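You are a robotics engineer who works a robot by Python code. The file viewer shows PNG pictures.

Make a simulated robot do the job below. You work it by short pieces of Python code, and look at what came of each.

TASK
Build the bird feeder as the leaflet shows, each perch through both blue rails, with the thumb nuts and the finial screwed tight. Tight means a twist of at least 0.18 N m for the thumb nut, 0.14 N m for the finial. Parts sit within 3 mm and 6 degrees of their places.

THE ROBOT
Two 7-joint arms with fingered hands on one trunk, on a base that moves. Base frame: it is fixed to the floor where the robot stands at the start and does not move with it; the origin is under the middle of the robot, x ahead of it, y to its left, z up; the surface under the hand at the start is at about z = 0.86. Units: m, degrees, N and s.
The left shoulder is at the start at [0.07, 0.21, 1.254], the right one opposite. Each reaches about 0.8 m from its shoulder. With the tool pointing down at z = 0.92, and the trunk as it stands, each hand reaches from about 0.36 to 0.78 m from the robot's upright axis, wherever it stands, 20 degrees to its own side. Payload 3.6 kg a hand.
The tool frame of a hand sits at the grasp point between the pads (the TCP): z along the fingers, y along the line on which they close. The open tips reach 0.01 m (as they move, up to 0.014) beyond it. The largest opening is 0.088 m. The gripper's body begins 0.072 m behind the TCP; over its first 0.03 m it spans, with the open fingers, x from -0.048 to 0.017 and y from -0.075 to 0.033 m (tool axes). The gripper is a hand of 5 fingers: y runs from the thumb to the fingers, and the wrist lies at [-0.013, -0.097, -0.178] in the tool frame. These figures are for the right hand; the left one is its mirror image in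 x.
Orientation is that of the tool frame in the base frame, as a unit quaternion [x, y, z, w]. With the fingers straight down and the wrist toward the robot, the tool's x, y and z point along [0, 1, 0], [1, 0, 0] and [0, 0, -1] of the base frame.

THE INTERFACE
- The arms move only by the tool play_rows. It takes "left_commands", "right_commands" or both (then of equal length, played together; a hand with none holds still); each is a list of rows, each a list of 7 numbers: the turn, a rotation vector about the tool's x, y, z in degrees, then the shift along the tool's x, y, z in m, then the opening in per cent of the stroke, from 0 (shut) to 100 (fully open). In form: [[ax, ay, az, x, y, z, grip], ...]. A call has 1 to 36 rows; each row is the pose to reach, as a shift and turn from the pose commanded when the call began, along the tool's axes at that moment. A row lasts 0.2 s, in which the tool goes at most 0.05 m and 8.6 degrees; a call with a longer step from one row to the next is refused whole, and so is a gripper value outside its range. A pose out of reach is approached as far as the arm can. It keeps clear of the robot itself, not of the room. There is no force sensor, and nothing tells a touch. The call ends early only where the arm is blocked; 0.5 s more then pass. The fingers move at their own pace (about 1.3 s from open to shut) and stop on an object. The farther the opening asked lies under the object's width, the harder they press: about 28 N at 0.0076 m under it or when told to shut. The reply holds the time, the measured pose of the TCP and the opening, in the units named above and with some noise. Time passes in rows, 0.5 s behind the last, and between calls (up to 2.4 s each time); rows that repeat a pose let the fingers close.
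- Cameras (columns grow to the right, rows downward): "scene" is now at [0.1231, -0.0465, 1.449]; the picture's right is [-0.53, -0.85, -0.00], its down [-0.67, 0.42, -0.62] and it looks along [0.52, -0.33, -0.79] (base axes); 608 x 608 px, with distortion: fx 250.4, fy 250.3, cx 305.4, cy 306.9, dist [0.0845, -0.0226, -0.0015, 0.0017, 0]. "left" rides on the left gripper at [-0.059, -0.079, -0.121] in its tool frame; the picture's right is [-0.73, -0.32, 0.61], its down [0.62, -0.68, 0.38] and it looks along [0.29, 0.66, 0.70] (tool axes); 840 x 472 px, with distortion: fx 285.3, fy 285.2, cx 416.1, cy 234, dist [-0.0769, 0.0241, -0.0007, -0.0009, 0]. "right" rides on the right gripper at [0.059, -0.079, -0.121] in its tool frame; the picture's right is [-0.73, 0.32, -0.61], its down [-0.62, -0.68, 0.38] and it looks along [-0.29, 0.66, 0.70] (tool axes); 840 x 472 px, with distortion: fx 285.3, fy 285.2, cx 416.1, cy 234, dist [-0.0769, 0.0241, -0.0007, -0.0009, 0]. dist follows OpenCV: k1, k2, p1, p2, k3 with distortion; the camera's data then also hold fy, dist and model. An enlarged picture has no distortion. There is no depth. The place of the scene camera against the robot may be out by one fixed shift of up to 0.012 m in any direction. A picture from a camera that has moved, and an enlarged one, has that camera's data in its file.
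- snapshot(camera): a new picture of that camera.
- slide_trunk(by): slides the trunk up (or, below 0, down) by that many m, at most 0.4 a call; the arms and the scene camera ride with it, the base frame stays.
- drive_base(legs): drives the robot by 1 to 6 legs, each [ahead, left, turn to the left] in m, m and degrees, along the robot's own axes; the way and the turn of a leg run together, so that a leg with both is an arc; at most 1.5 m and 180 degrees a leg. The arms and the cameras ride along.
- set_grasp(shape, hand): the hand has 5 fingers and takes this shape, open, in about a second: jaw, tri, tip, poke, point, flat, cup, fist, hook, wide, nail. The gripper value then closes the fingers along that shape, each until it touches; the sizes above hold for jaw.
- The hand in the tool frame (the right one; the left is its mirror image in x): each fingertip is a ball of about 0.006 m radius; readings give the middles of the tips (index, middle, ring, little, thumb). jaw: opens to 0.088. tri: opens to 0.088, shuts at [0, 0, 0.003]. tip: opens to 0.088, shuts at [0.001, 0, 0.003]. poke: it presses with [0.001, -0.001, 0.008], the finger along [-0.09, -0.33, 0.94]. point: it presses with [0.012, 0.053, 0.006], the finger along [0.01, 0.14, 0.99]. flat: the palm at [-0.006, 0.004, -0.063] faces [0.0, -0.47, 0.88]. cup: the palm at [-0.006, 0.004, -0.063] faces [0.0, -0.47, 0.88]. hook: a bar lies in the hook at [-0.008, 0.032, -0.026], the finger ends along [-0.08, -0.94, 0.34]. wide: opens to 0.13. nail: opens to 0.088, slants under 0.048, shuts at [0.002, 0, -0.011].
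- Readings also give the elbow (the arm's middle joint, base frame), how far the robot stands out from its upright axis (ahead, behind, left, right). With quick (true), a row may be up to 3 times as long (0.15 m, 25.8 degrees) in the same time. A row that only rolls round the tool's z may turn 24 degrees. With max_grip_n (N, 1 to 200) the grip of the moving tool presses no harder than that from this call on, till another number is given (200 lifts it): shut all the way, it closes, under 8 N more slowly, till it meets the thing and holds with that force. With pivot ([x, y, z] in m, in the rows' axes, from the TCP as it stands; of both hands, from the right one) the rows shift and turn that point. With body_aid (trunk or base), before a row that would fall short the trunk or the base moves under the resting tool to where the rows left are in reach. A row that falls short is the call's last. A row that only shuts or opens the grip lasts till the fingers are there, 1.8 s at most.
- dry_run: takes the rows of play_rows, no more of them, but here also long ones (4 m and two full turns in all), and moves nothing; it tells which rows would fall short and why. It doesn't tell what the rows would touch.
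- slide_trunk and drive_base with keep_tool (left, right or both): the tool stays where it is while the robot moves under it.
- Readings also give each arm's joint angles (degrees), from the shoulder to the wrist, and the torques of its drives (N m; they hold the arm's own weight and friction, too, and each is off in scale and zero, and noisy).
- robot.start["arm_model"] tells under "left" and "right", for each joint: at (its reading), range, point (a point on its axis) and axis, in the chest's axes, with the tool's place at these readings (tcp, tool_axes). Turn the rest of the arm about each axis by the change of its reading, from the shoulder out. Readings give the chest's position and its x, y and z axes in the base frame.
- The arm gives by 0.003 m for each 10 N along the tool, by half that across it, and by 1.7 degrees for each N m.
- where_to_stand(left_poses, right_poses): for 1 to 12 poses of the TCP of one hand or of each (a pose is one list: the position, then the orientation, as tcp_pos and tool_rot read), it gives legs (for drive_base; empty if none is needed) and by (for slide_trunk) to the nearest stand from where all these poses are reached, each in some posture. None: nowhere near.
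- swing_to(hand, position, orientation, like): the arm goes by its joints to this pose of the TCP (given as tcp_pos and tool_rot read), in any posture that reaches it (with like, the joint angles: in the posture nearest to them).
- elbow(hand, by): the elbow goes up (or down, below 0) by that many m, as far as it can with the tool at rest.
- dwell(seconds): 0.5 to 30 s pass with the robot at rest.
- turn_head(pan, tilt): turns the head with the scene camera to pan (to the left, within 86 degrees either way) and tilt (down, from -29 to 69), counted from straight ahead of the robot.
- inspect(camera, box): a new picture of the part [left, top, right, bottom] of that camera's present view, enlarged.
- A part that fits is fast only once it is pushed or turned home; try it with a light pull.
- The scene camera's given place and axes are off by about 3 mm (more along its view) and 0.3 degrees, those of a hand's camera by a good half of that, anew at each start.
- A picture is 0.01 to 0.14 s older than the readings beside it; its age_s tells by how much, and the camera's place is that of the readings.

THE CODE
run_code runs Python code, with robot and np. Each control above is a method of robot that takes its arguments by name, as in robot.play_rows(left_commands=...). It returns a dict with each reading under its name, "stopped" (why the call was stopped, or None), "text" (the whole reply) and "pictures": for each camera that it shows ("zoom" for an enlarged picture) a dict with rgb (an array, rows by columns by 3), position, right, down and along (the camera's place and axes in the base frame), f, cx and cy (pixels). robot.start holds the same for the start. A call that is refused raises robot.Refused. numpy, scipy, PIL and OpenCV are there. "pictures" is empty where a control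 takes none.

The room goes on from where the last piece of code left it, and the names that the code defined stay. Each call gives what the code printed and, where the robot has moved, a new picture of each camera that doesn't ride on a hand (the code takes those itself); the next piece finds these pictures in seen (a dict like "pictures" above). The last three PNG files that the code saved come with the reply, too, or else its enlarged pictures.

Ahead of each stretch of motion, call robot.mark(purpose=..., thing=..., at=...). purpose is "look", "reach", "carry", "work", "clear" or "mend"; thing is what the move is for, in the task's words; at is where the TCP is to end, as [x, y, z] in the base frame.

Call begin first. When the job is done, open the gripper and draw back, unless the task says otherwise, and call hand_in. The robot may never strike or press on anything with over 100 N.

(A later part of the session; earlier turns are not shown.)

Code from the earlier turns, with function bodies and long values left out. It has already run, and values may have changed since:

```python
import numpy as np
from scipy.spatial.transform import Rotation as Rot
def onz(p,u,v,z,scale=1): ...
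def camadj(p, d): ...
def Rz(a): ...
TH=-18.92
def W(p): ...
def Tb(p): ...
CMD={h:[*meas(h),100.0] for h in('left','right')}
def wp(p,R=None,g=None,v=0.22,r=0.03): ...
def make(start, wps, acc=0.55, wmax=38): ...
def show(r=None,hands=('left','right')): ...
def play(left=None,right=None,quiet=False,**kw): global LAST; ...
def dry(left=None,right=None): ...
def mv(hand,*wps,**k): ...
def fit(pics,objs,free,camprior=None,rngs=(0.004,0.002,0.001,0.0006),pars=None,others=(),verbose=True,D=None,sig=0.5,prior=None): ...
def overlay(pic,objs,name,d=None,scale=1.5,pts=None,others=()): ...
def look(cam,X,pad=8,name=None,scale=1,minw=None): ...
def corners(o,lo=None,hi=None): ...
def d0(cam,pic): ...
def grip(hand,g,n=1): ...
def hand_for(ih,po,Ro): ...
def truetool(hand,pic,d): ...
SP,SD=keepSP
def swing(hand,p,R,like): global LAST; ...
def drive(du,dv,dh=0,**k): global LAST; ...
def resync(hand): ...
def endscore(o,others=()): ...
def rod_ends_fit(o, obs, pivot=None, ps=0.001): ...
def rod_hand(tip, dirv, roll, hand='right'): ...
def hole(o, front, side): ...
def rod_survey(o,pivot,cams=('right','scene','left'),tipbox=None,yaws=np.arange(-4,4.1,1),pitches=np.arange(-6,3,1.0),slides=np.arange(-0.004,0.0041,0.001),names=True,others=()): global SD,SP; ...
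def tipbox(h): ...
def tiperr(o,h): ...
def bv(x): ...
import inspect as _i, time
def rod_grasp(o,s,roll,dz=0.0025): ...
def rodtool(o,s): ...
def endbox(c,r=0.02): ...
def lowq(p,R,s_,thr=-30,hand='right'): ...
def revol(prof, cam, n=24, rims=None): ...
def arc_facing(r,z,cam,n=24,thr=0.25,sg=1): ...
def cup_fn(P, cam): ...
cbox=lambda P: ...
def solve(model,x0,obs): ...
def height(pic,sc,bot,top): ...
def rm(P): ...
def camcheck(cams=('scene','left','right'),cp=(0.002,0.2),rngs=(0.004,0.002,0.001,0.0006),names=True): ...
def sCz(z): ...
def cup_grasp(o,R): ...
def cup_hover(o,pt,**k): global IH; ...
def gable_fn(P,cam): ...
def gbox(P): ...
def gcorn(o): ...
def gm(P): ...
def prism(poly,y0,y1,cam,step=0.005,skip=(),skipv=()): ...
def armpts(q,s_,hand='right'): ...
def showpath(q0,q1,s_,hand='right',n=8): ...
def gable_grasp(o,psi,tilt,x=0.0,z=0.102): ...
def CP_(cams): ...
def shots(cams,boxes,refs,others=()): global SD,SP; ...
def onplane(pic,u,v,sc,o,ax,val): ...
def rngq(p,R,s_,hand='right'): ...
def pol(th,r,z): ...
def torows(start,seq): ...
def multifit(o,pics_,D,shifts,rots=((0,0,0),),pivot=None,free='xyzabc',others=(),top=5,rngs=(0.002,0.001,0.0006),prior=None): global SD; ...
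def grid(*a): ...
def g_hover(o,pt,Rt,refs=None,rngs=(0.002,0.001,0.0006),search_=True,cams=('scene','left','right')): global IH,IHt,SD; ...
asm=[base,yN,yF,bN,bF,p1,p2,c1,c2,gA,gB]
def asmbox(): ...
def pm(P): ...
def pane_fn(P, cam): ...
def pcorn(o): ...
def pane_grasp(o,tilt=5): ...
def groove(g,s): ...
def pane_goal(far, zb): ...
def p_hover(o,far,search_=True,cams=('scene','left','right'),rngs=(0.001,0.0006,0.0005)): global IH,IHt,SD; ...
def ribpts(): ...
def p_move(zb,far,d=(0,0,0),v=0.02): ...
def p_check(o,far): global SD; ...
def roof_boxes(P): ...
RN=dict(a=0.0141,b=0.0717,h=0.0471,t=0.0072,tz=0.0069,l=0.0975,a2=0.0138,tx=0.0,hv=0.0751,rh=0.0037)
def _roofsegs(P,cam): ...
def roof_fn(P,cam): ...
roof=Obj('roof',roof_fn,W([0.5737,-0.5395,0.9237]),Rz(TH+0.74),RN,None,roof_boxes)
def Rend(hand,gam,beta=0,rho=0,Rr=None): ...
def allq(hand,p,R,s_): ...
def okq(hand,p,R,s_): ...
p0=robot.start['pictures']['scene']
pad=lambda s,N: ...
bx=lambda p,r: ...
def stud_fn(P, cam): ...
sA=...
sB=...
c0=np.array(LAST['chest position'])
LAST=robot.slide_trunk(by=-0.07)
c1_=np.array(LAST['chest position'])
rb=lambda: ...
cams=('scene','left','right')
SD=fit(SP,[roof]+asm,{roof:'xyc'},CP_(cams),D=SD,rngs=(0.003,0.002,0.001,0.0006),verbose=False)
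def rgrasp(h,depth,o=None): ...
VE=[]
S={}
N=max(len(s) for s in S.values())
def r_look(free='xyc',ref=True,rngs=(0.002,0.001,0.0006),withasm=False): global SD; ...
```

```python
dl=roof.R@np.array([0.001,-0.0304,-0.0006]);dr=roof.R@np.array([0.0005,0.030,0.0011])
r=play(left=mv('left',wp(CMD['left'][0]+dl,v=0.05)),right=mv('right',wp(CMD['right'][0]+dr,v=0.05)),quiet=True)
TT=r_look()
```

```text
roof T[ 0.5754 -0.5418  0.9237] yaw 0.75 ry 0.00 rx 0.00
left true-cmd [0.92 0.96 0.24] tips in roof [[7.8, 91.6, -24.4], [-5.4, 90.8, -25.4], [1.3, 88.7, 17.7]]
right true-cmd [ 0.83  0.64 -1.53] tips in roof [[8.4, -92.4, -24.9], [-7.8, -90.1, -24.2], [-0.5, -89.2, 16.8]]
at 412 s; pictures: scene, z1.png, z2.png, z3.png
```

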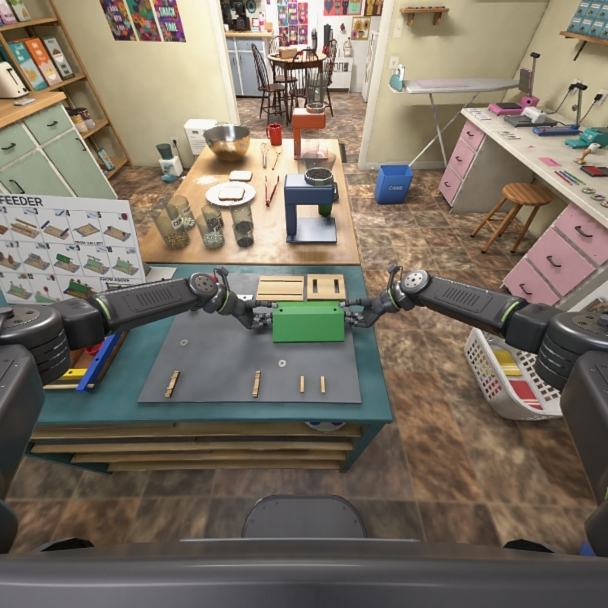

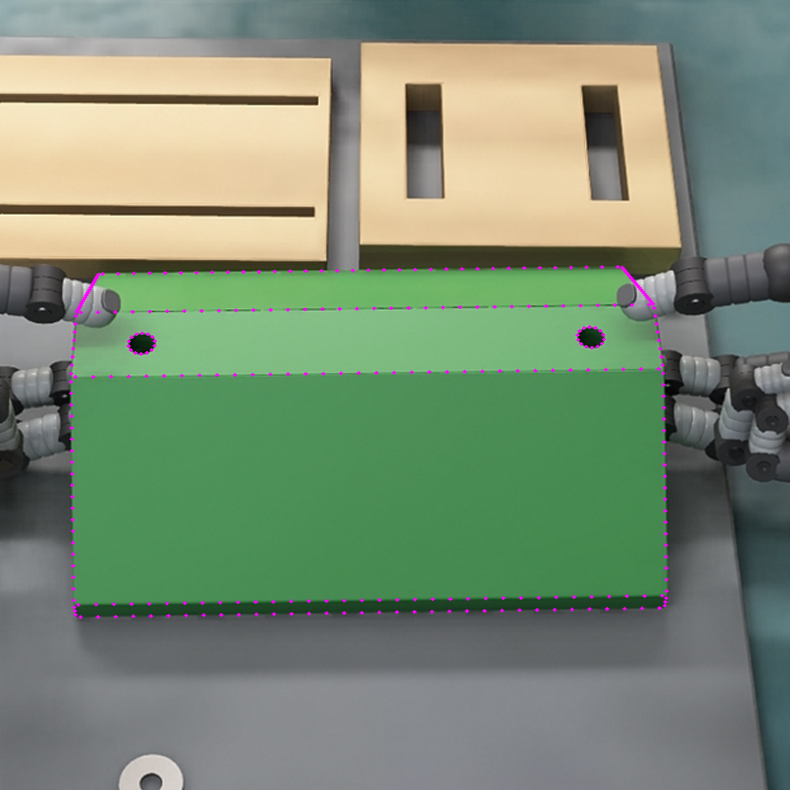

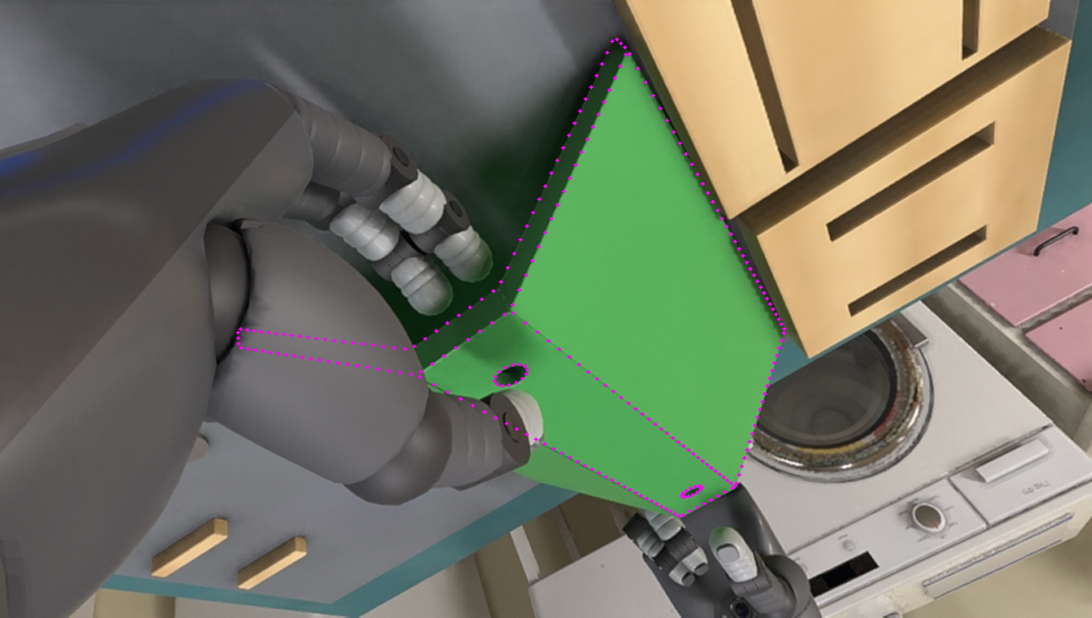

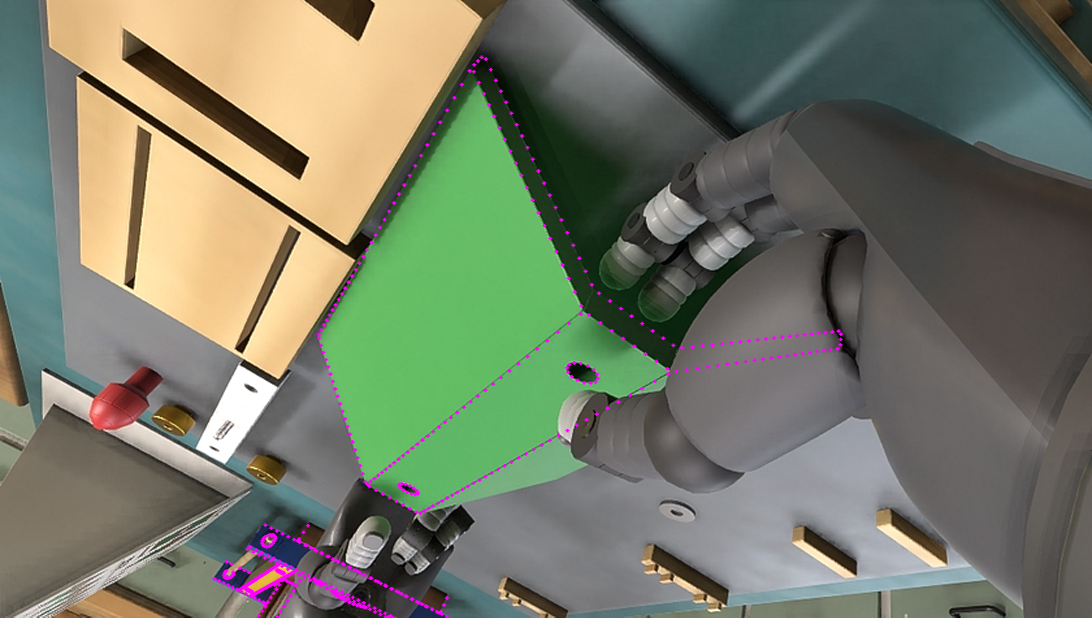

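```python
r=play(left=grip('left',0,1),right=grip('right',0,1),max_grip_n=10)
TT=r_look(free='xyzabc')
```

```text
t 414.1 stopped: None
  left T [ 0.5767 -0.4481  0.9186] err mm [ 2.2  1.7 -1.1] deg [-0.28  0.03  0.09] open 0.0043 q [70.0, 36.6, -100.5, 67.9, 138.8, -42.8, 94.5] tq [13.1, 1.5, 5.7, 0.7, 0.36, 0.13, 0.02]
  right T [ 0.5771 -0.6331  0.921 ] err mm [ 1.   1.9 -0.4] deg [0.18 0.16 0.21] open 0.0017 q [67.5, 37.5, -95.0, 63.7, 136.7, -49.9, 91.3] tq [20.66, 3.16, 3.85, 0.25, 0.29, 0.03, 0.0]
roof T[ 0.5755 -0.5419  0.9259] yaw 0.75 ry 0.54 rx -0.74
left true-cmd [1.15 0.37 0.74] tips in roof [[8.9, 90.0, -10.5], [-6.1, 89.2, -10.2], [2.1, 90.0, 5.3]]
right true-cmd [ 0.86  5.98 -0.7 ] tips in roof [[7.9, -84.0, -10.3], [-7.8, -83.2, -10.5], [0.7, -84.6, 4.5]]
at 414 s; pictures: scene, z1.png, z2.png, z3.png
```

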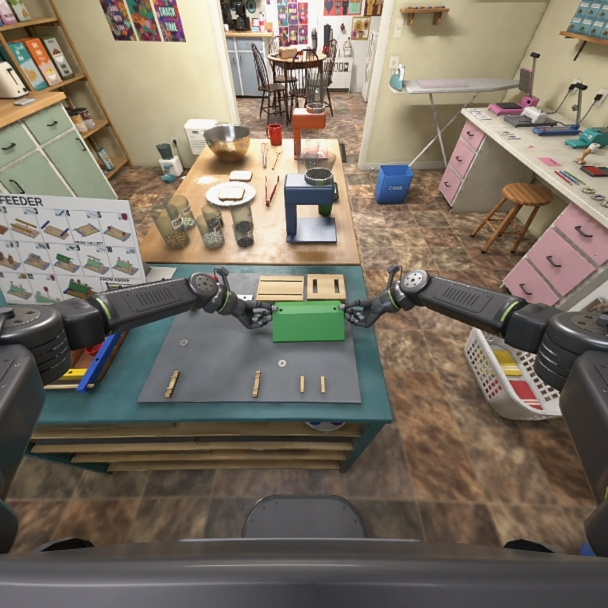

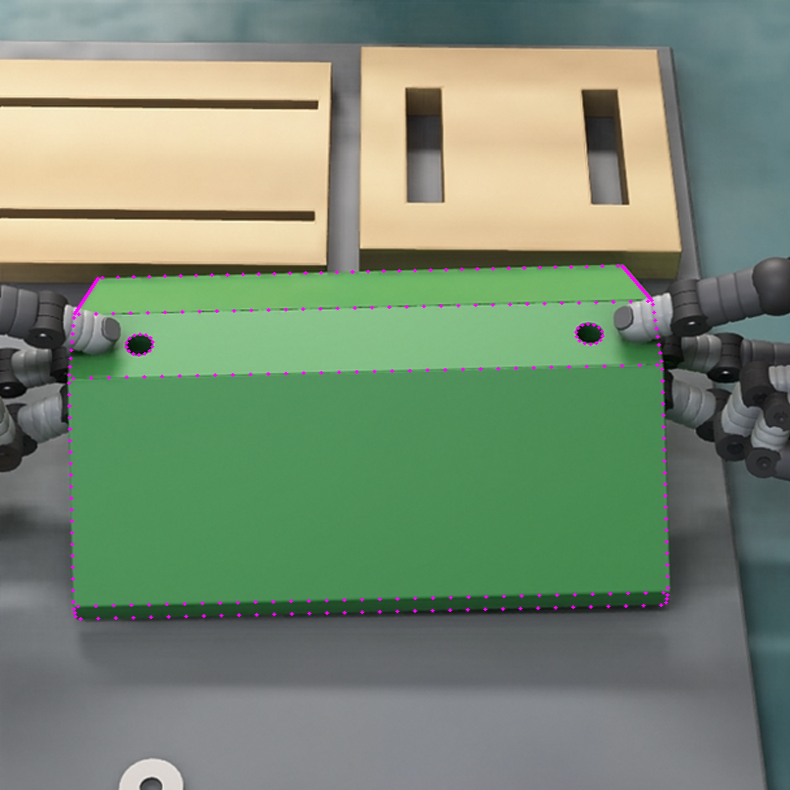

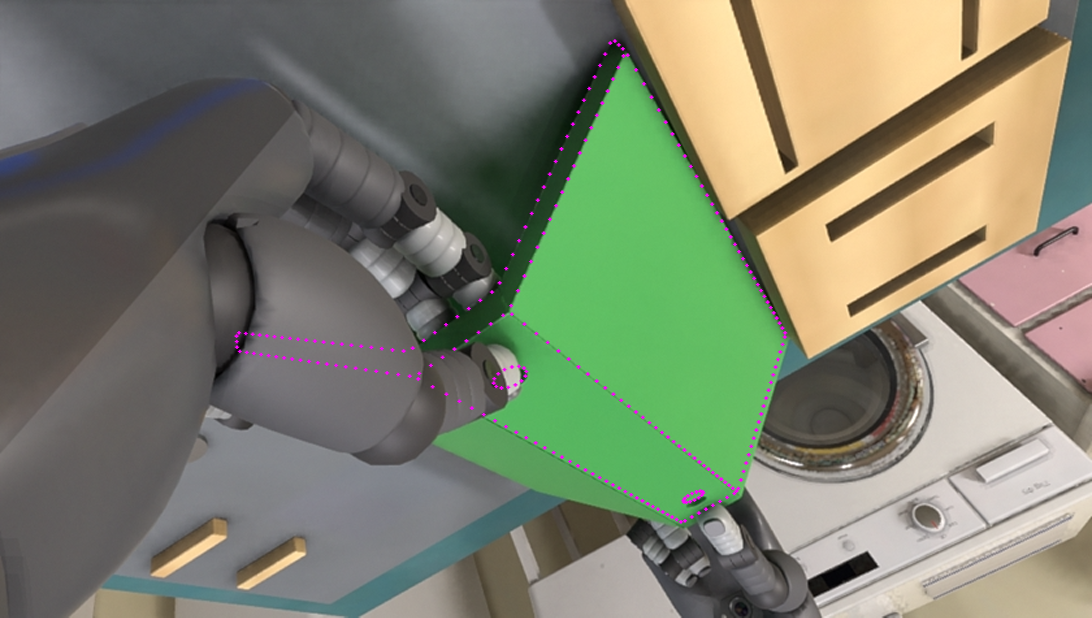

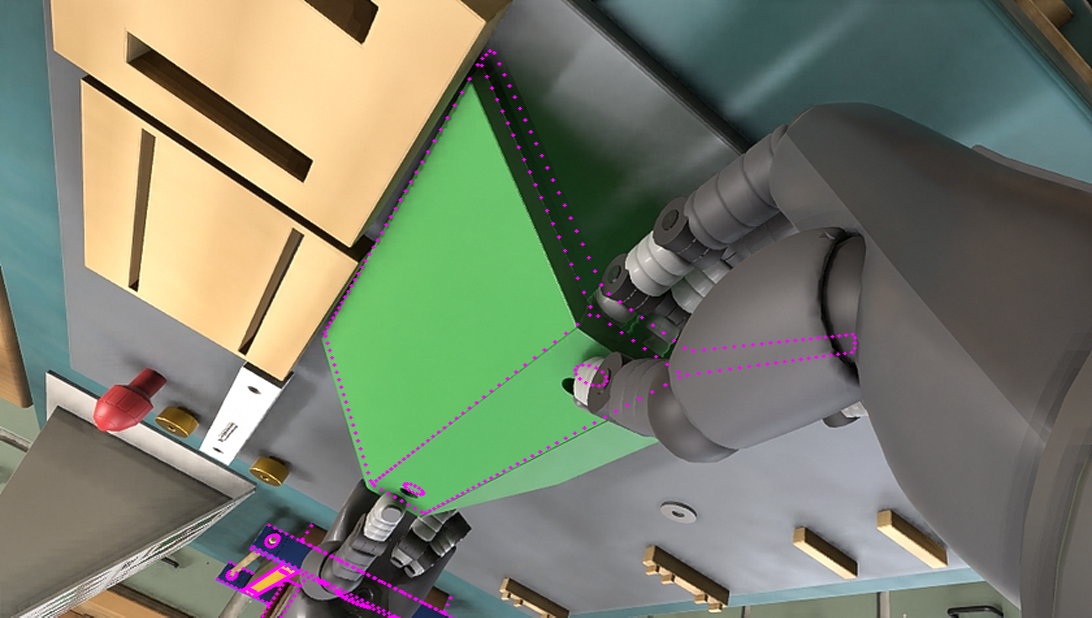

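```python
def r_fit(rngs=(0.004,0.002,0.001,0.0006),fresh=True,show_=True):
    global SD
    if fresh:
        for c in('left','right'): SD[c]=d0(c,[p for p,g in SP if g==c][0])
    fit([s for s in SP if s[1]=='scene'][:1],[roof],{roof:'xyzabc'},D=SD,rngs=(0.003,0.0015,0.0008),verbose=False,prior={roof:[.004,.004,.004,2,2,2]})
    SD=fit(SP,[roof]+asm,{roof:'xyzabc'},CP_(cams),D=SD,rngs=rngs,verbose=False);print(roof);TT={}
    for j,c in enumerate(cams):
        z=[p for p,g in SP if g==c][0]
        if show_: overlay(z,asm+[roof],f'z{j+1}.png',SD[c],scale=1.3)
        if c!='scene':
            p,R=truetool(c,z,SD[c]);TT[c]=(p,R);print(c,'true-cmd',(Tb(p-CMD[c][0])*1000).round(2),'tips in roof',(roof.loc(p+np.array(LAST[c+'_fingertips'])[[0,1,4]]@R.T)*1000).round(1).tolist())
    return TT
TT=r_fit()
```

```text
roof T[ 0.5751 -0.5411  0.9273] yaw 0.75 ry 0.75 rx -1.16
left true-cmd [0.57 0.63 0.9 ] tips in roof [[8.8, 89.6, -11.0], [-6.2, 88.9, -10.8], [1.9, 89.4, 4.8]]
right true-cmd [ 0.45  1.66 -1.14] tips in roof [[7.9, -88.9, -12.8], [-7.8, -88.1, -13.1], [0.6, -89.7, 2.0]]
at 414 s; pictures: z1.png, z2.png, z3.png
```

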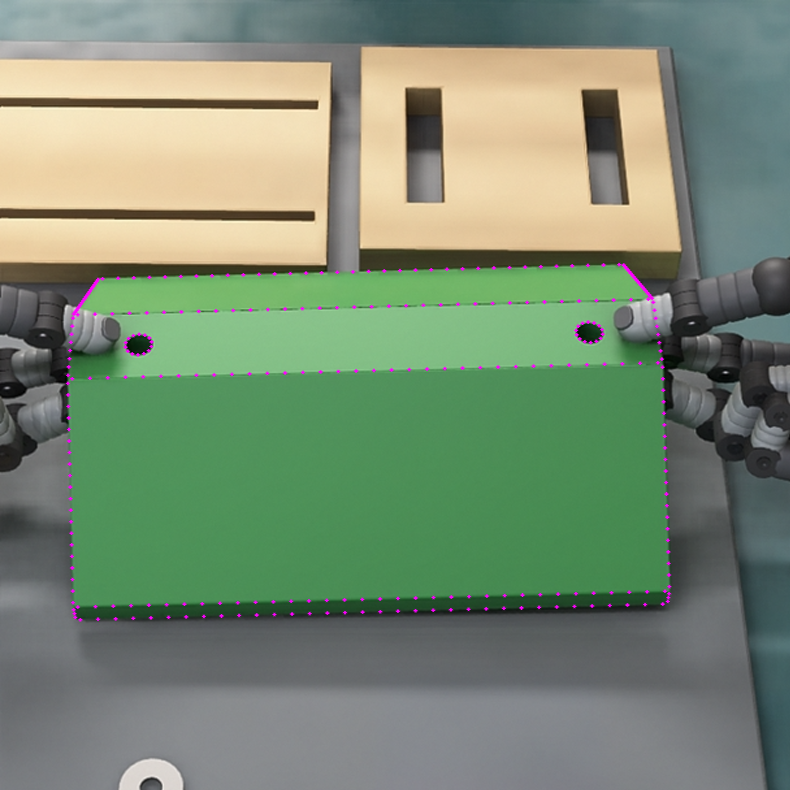

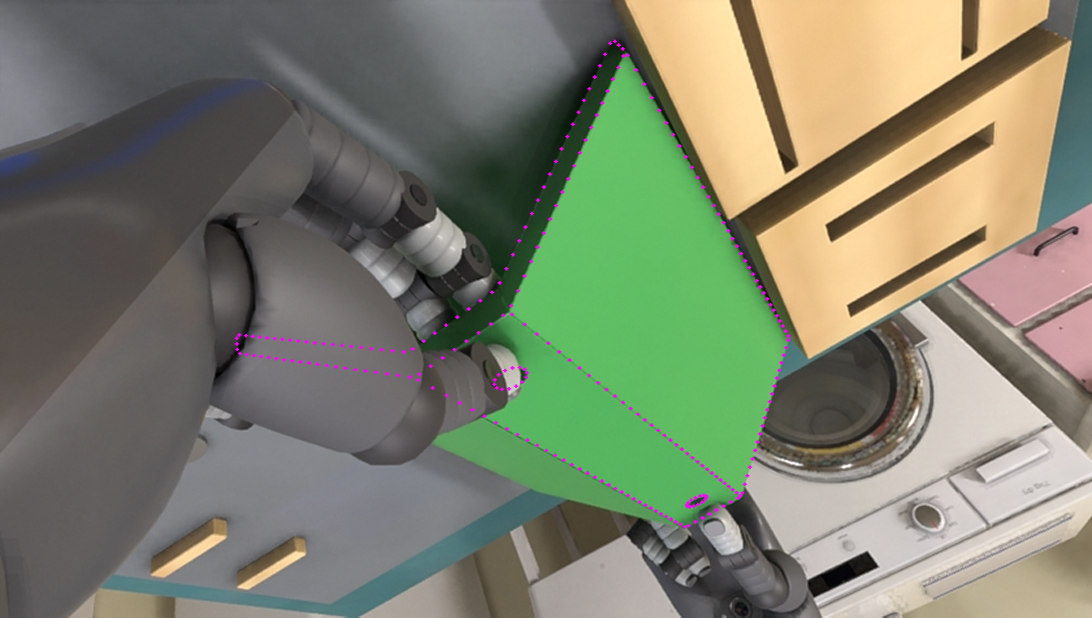

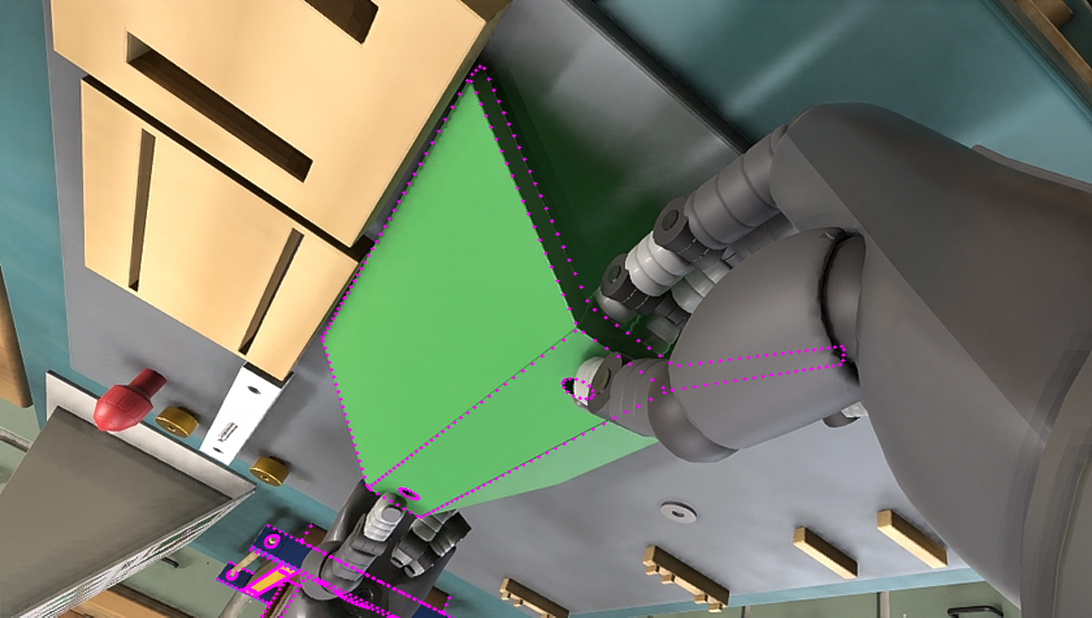

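```python
def r_ih():
    global RIH
    RIH={h:(CMD[h][1].T@(roof.p-CMD[h][0]),CMD[h][1].T@roof.R) for h in('left','right')}
def r_seq(*wps,**k):
    s=make([roof.p,roof.R,0],wps,**k);return {h:[(*hand_for(RIH[h],p,R),CMD[h][2]) for p,R,_ in s] for h in RIH},s[-1]
def r_play(*wps,test=False,**k):
    S,e=r_seq(*wps,**k)
    if test: return dry(left=S['left'],right=S['right'])
    r=play(left=S['left'],right=S['right'],quiet=True);roof.p,roof.R=e[0],e[1];return r
r_ih()
wps=(wp(roof.p+[0,0,0.04],v=0.06,r=0.02),wp(W([0.4695,-0.49,1.10]),Rz(TH-0.4),v=0.12))
r_play(*wps,test=True)
robot.mark(purpose="carry",thing="roof",at=[float(x) for x in W([0.4835,0.022,0.997])])
r_play(*wps,acc=0.25)
b=rb();shots(cams,{'scene':[b,asmbox()],'left':[b],'right':[b]},asm);TT=r_fit()
```

```text
every row is in reach
left fingertips at the last pose, as now bent (base frame): [[0.324, -0.533, 1.088], [0.309, -0.529, 1.088], [0.309, -0.475, 1.105], [0.302, -0.468, 1.107], [0.317, -0.531, 1.103]]
right fingertips at the last pose, as now bent (base frame): [[0.264, -0.703, 1.088], [0.25, -0.698, 1.088], [0.216, -0.741, 1.102], [0.206, -0.742, 1.103], [0.257, -0.701, 1.103]]
roof T[ 0.4687 -0.4896  1.1003] yaw -0.11 ry 0.23 rx -0.13
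left true-cmd [-1.24  0.77  0.84] tips in roof [[8.3, 89.4, -11.1], [-6.6, 89.0, -11.9], [1.3, 89.2, 4.6]]
right true-cmd [-0.05  1.73 -0.31] tips in roof [[7.6, -88.4, -13.7], [-7.7, -87.6, -13.1], [0.4, -88.0, 2.4]]
at 418 s; pictures: scene, z1.png, z2.png, z3.png
```

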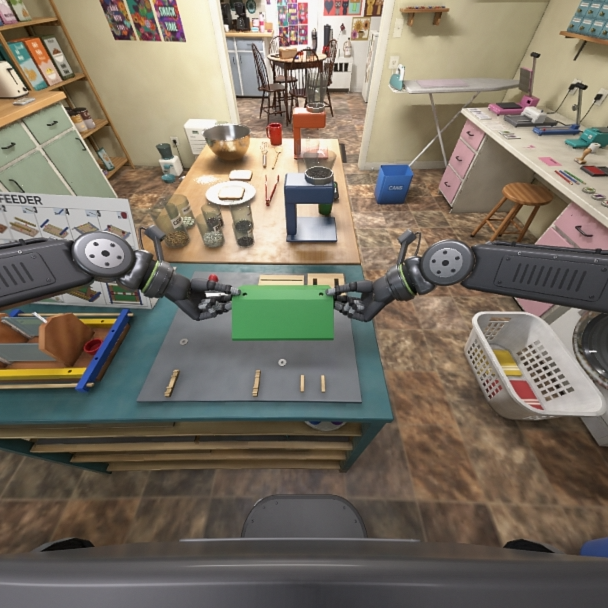

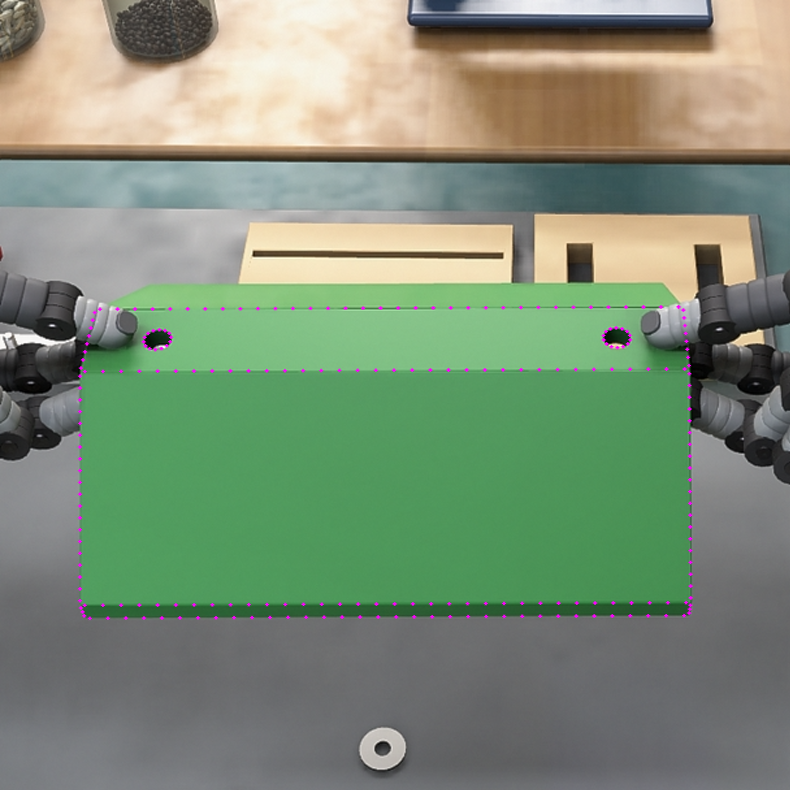

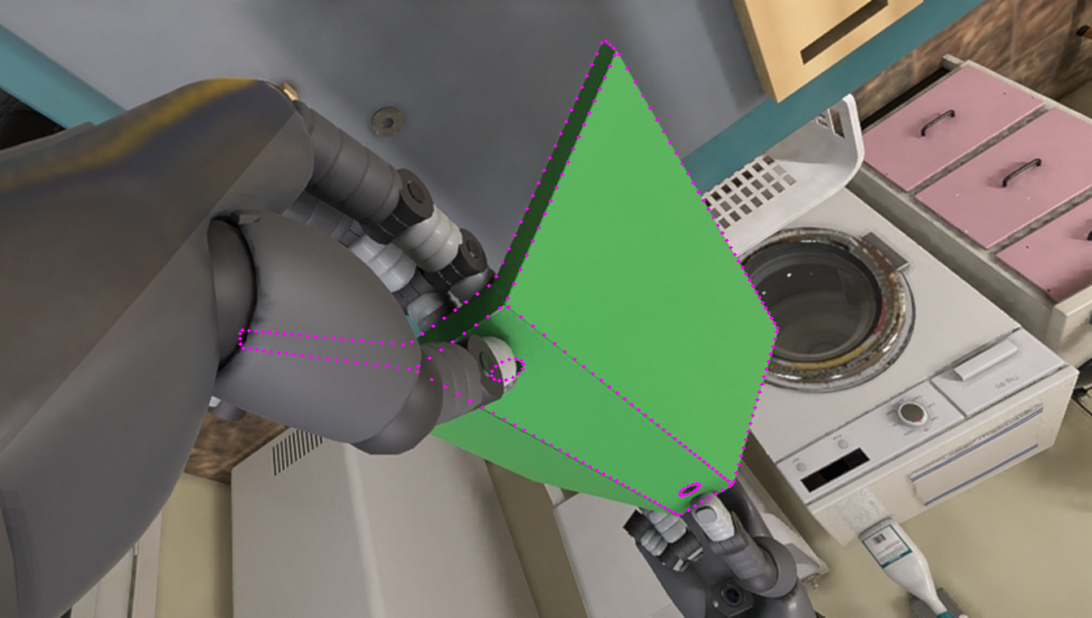

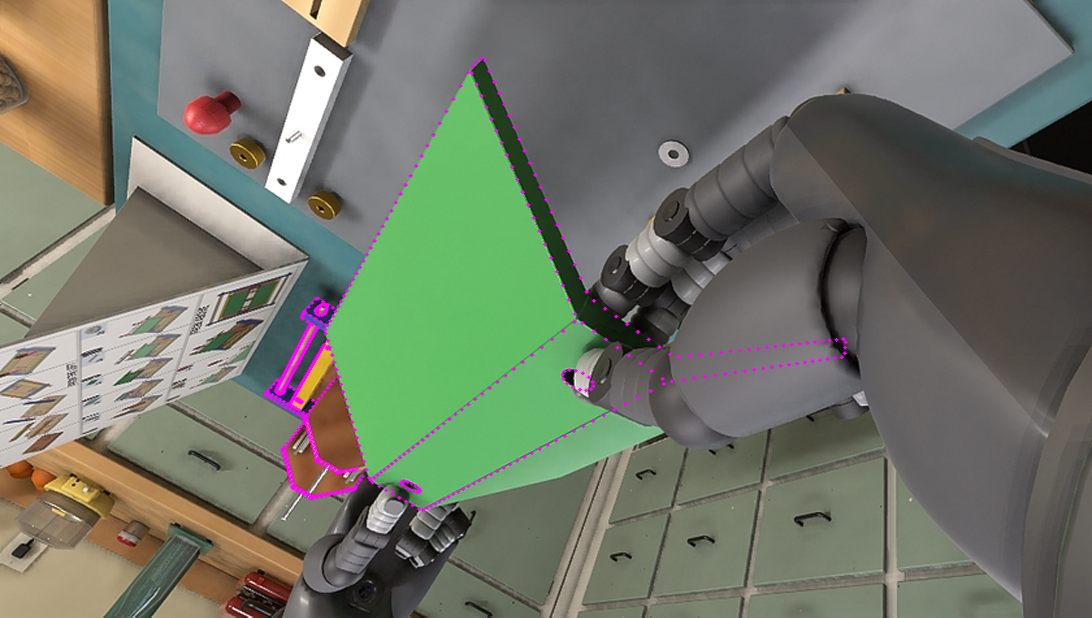

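```python
def keep(cam,b,pad=6):
    z=look(cam,b,pad=pad);z0=[p for p,g in SP if g==cam][0];q=camadj(z,d0(cam,z)+(SD[cam]-d0(cam,z0)));q['rgb']=z['rgb'];return q
VE.append(keep('right',bx(W([0.68,-0.25,0.885]),np.array([0.06,0.1,0.02]))))
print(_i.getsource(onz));print([Tb(onz(p0,uv,0.0)).round(2) for uv in ((0,385),(92,218))],LAST['stands out'],Tb(LAST['left_elbow']))
rel=(roof.p-CMD['right'][0]);r_ih()
r=drive(0.014,0.602,0.0)
roof.p=CMD['right'][0]+CMD['right'][1]@RIH['right'][0];roof.R=CMD['right'][1]@RIH['right'][1]
print(Tb([*LAST['robot x, y, heading'][:2],0]),LAST['robot x, y, heading'][2]-TH,roof)
```

```text
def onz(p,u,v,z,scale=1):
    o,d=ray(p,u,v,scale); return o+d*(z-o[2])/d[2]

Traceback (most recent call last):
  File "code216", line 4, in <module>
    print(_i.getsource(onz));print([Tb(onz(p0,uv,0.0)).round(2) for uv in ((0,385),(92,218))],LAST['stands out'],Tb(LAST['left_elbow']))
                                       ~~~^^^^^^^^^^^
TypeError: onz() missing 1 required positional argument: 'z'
at 418 s; pictures: 1397_zoom.png
```

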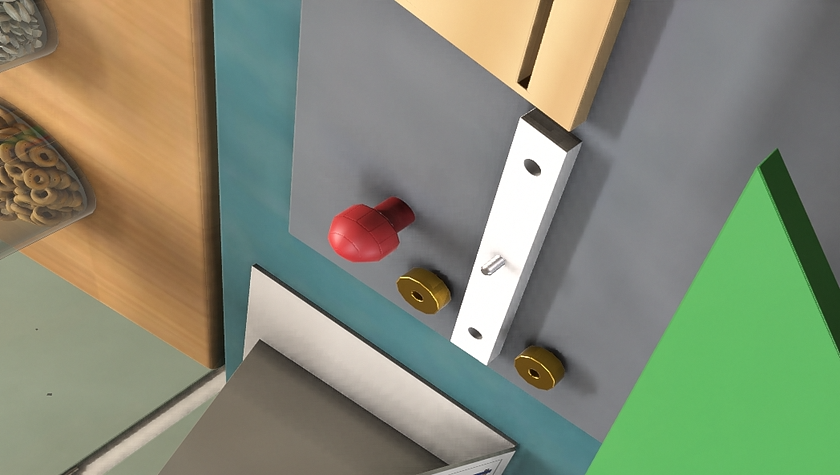

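```python
print([Tb(onz(p0,*uv,0.0)).round(2) for uv in ((0,385),(92,218))],LAST['stands out'],Tb(LAST['left_elbow']))
```

```text
[array([1.08, 1.53, 0.  ]), array([2.75, 1.48, 0.  ])] [0.539, 0.267, 0.55, 0.519] [ 0.2196 -0.0466  1.2668]
at 418 s; pictures: none, as the robot has not moved
```

```python
r_ih()
r=drive(0.014,0.602,0.0)
roof.p=CMD['right'][0]+CMD['right'][1]@RIH['right'][0];roof.R=CMD['right'][1]@RIH['right'][1]
print(Tb([*LAST['robot x, y, heading'][:2],0]),LAST['robot x, y, heading'][2]-TH,roof)
b=rb();shots(cams,{'scene':[b,asmbox()],'left':[b,asmbox()],'right':[b,asmbox()]},asm,others=[roof])
for j,i in enumerate((1,3,5)): overlay(SP[i][0],asm+[roof],f'z{j+1}.png',SD[SP[i][1]],scale=1.3)
```

```text
drove [ -0.1731  -0.4926 -19.4   ] [  0.0347   0.0645 -19.    ] [0.0159 0.5944 0.    ] None chest [0.0106 0.6    0.0003]
t 421.5 stopped: None
  left T [0.4838 0.2017 1.0945] err mm [-2.1  2.6  0.2] deg [-0.3  -0.25 -0.37] open 0.0039 q [96.6, 65.8, -107.0, 111.6, 127.9, -45.8, 120.2] tq [9.38, -1.38, 6.71, 0.96, 0.52, 0.43, 0.03]
  right T [0.4838 0.0179 1.0932] err mm [-1.2  4.   1. ] deg [ 0.27 -0.05 -0.38] open 0.0008 q [95.1, 55.8, -106.8, 113.7, 122.4, -36.2, 131.6] tq [16.74, -1.91, 4.46, 0.27, 0.21, 0.39, -0.06]
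[0.0119 0.0723 0.    ] -0.0799999999999983 roof T[0.4844 0.108  1.1003] yaw 0.29 ry 0.23 rx -0.13
at 422 s; pictures: scene, z1.png, z2.png, z3.png
```

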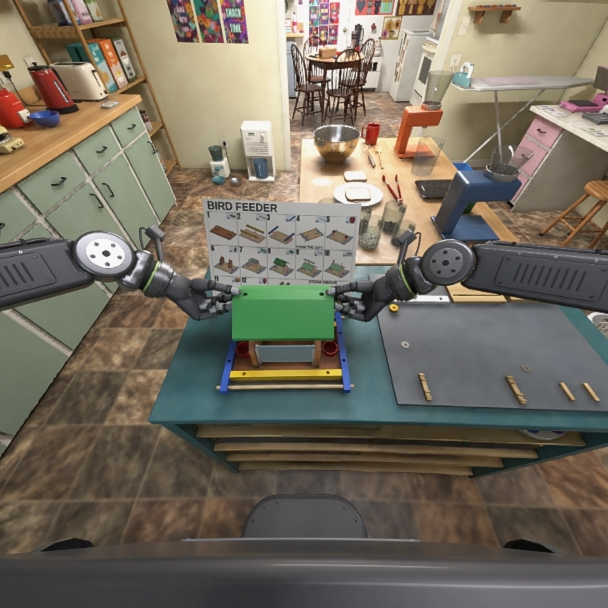

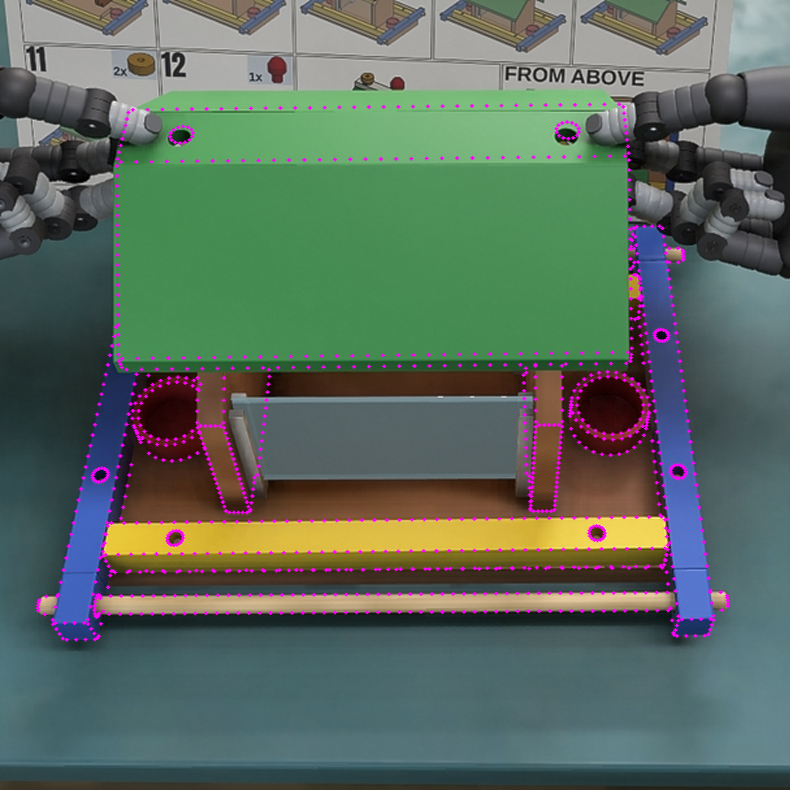

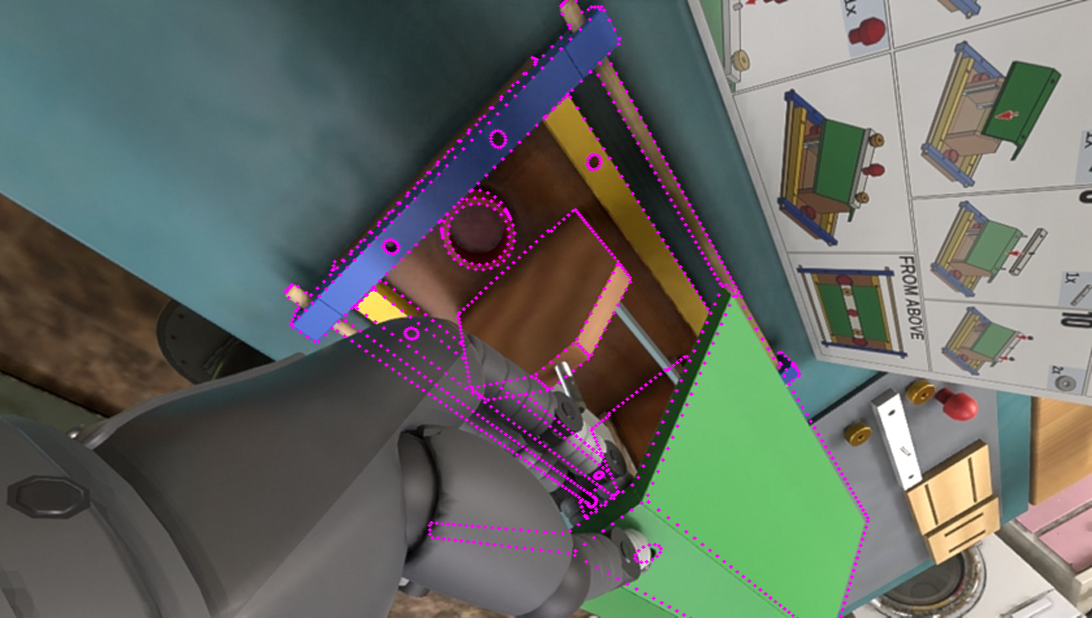

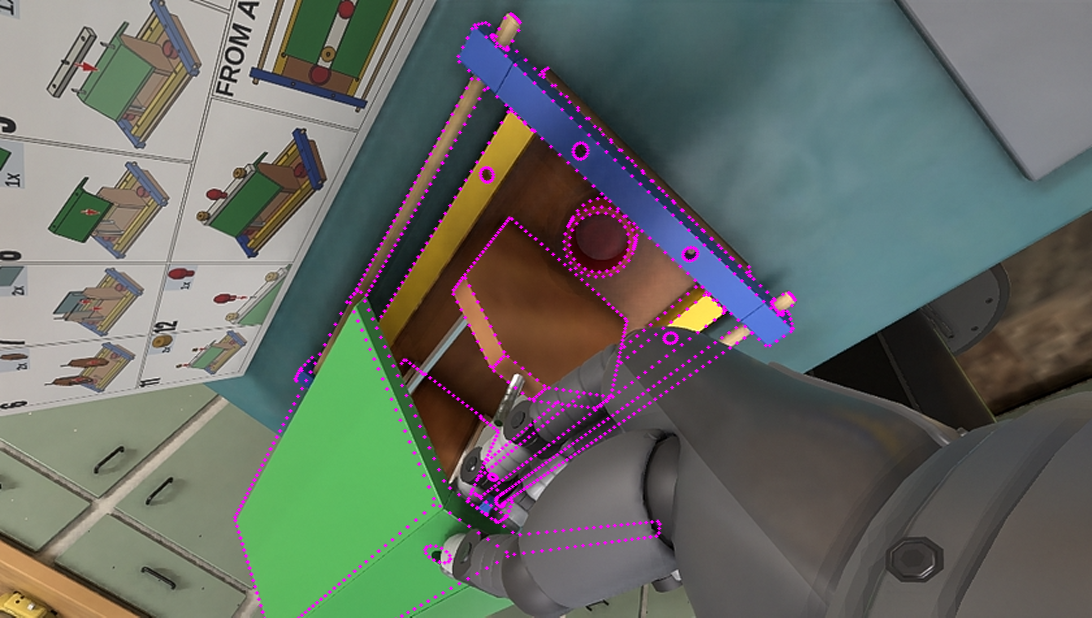

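```python
def r_goal(zb):
    # pose of the roof with its underside zb above the stud tips
    y=sA.p-sB.p;y[2]=0;y/=np.linalg.norm(y);Rg=np.array([np.cross(y,[0,0,1]),y,[0,0,1]]).T;c=(sA.p+sB.p)/2;return c+[0,0,zb+RN['t']],Rg
def r_hover(rngs=(0.003,0.0015,0.0008,0.0006),show_=(1,3,5),scale=1.2):
    global SD,TT
    b=rb();shots(cams,{c:[b,asmbox()] for c in cams},asm,others=[roof])
    SD=fit(SP,[roof]+asm,{roof:'xyzabc'},CP_(cams),D=SD,rngs=rngs,verbose=False);print(roof)
    for j,i in enumerate(show_): overlay(SP[i][0],asm+[roof,sA,sB],f'z{j+1}.png',SD[SP[i][1]],scale=scale)
    for c in('left','right'):
        z=[p for p,g in SP if g==c][0];p,R=truetool(c,z,SD[c]);TT[c]=(p,R);print(c,'true-cmd',(Tb(p-CMD[c][0])*1000).round(2),'tips in roof',(roof.loc(p+np.array(LAST[c+'_fingertips'])[[0,1,4]]@R.T)*1000).round(1).tolist())
    print('ERR holes A,B',[(Tb(roof.w([0,s*RN['hv'],-RN['t']])-o.p)*1000).round(2).tolist() for s,o in((1,sA),(-1,sB))]);r_ih()
r_hover()
```

```text
roof T[0.4821 0.1087 1.1002] yaw -0.12 ry -0.02 rx 0.18
left true-cmd [-2.42  1.42  1.1 ] tips in roof [[8.7, 89.3, -11.2], [-6.2, 89.0, -12.0], [1.7, 89.2, 4.5]]
right true-cmd [-3.32  1.97  0.51] tips in roof [[7.7, -90.0, -12.2], [-7.0, -88.0, -12.8], [-0.1, -89.7, 4.2]]
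ERR holes A,B [[-1.4, -3.2, 65.79], [-1.44, -3.28, 65.88]]
at 422 s; pictures: z1.png, z2.png, z3.png
```

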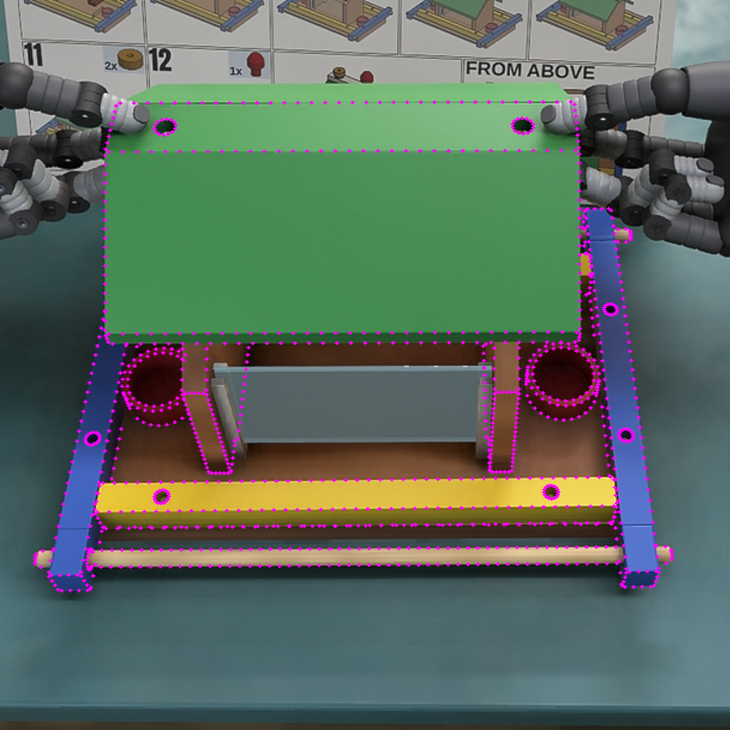

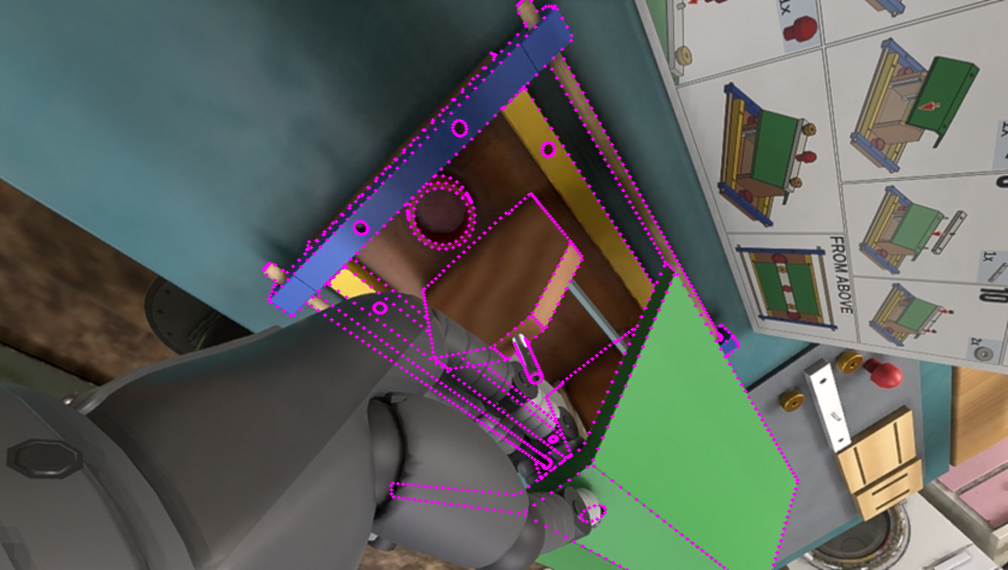

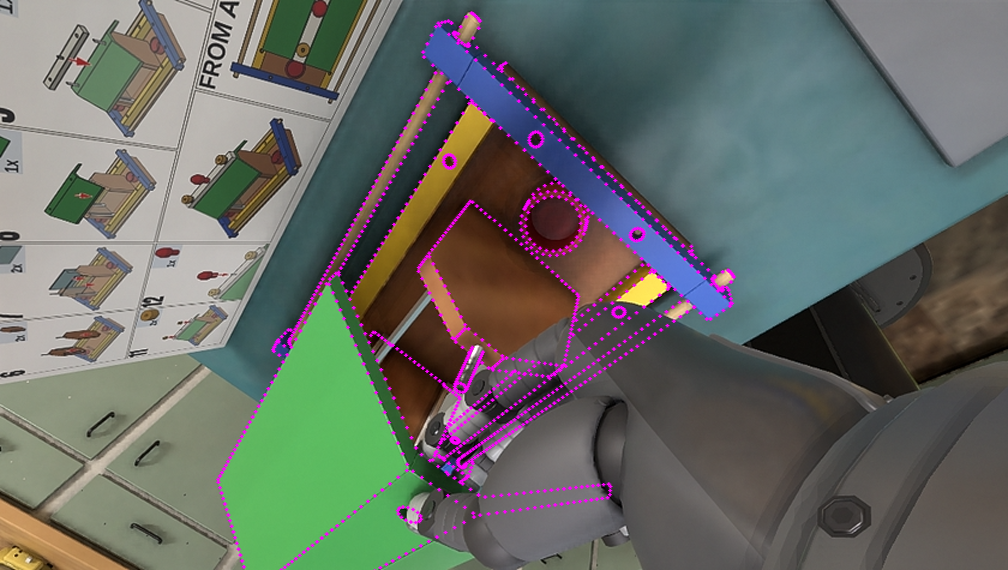

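```python
c,Rg=r_goal(0.003)
r_play(wp(c+[0,0,0.035],Rg,v=0.06,r=0.01),wp(c,Rg,v=0.04),acc=0.25);r_hover()
```

```text
roof T[0.4836 0.1131 1.0366] yaw -0.18 ry 0.02 rx 0.07
left true-cmd [-2.41  2.56  0.48] tips in roof [[8.6, 89.3, -11.1], [-6.3, 89.0, -11.9], [1.6, 89.2, 4.6]]
right true-cmd [-3.29  2.97 -0.41] tips in roof [[7.8, -90.2, -12.2], [-6.9, -88.2, -12.8], [0.1, -89.9, 4.2]]
ERR holes A,B [[0.09, 1.21, 2.01], [-0.11, 1.13, 2.38]]
at 424 s; pictures: scene, z1.png, z2.png, z3.png
```

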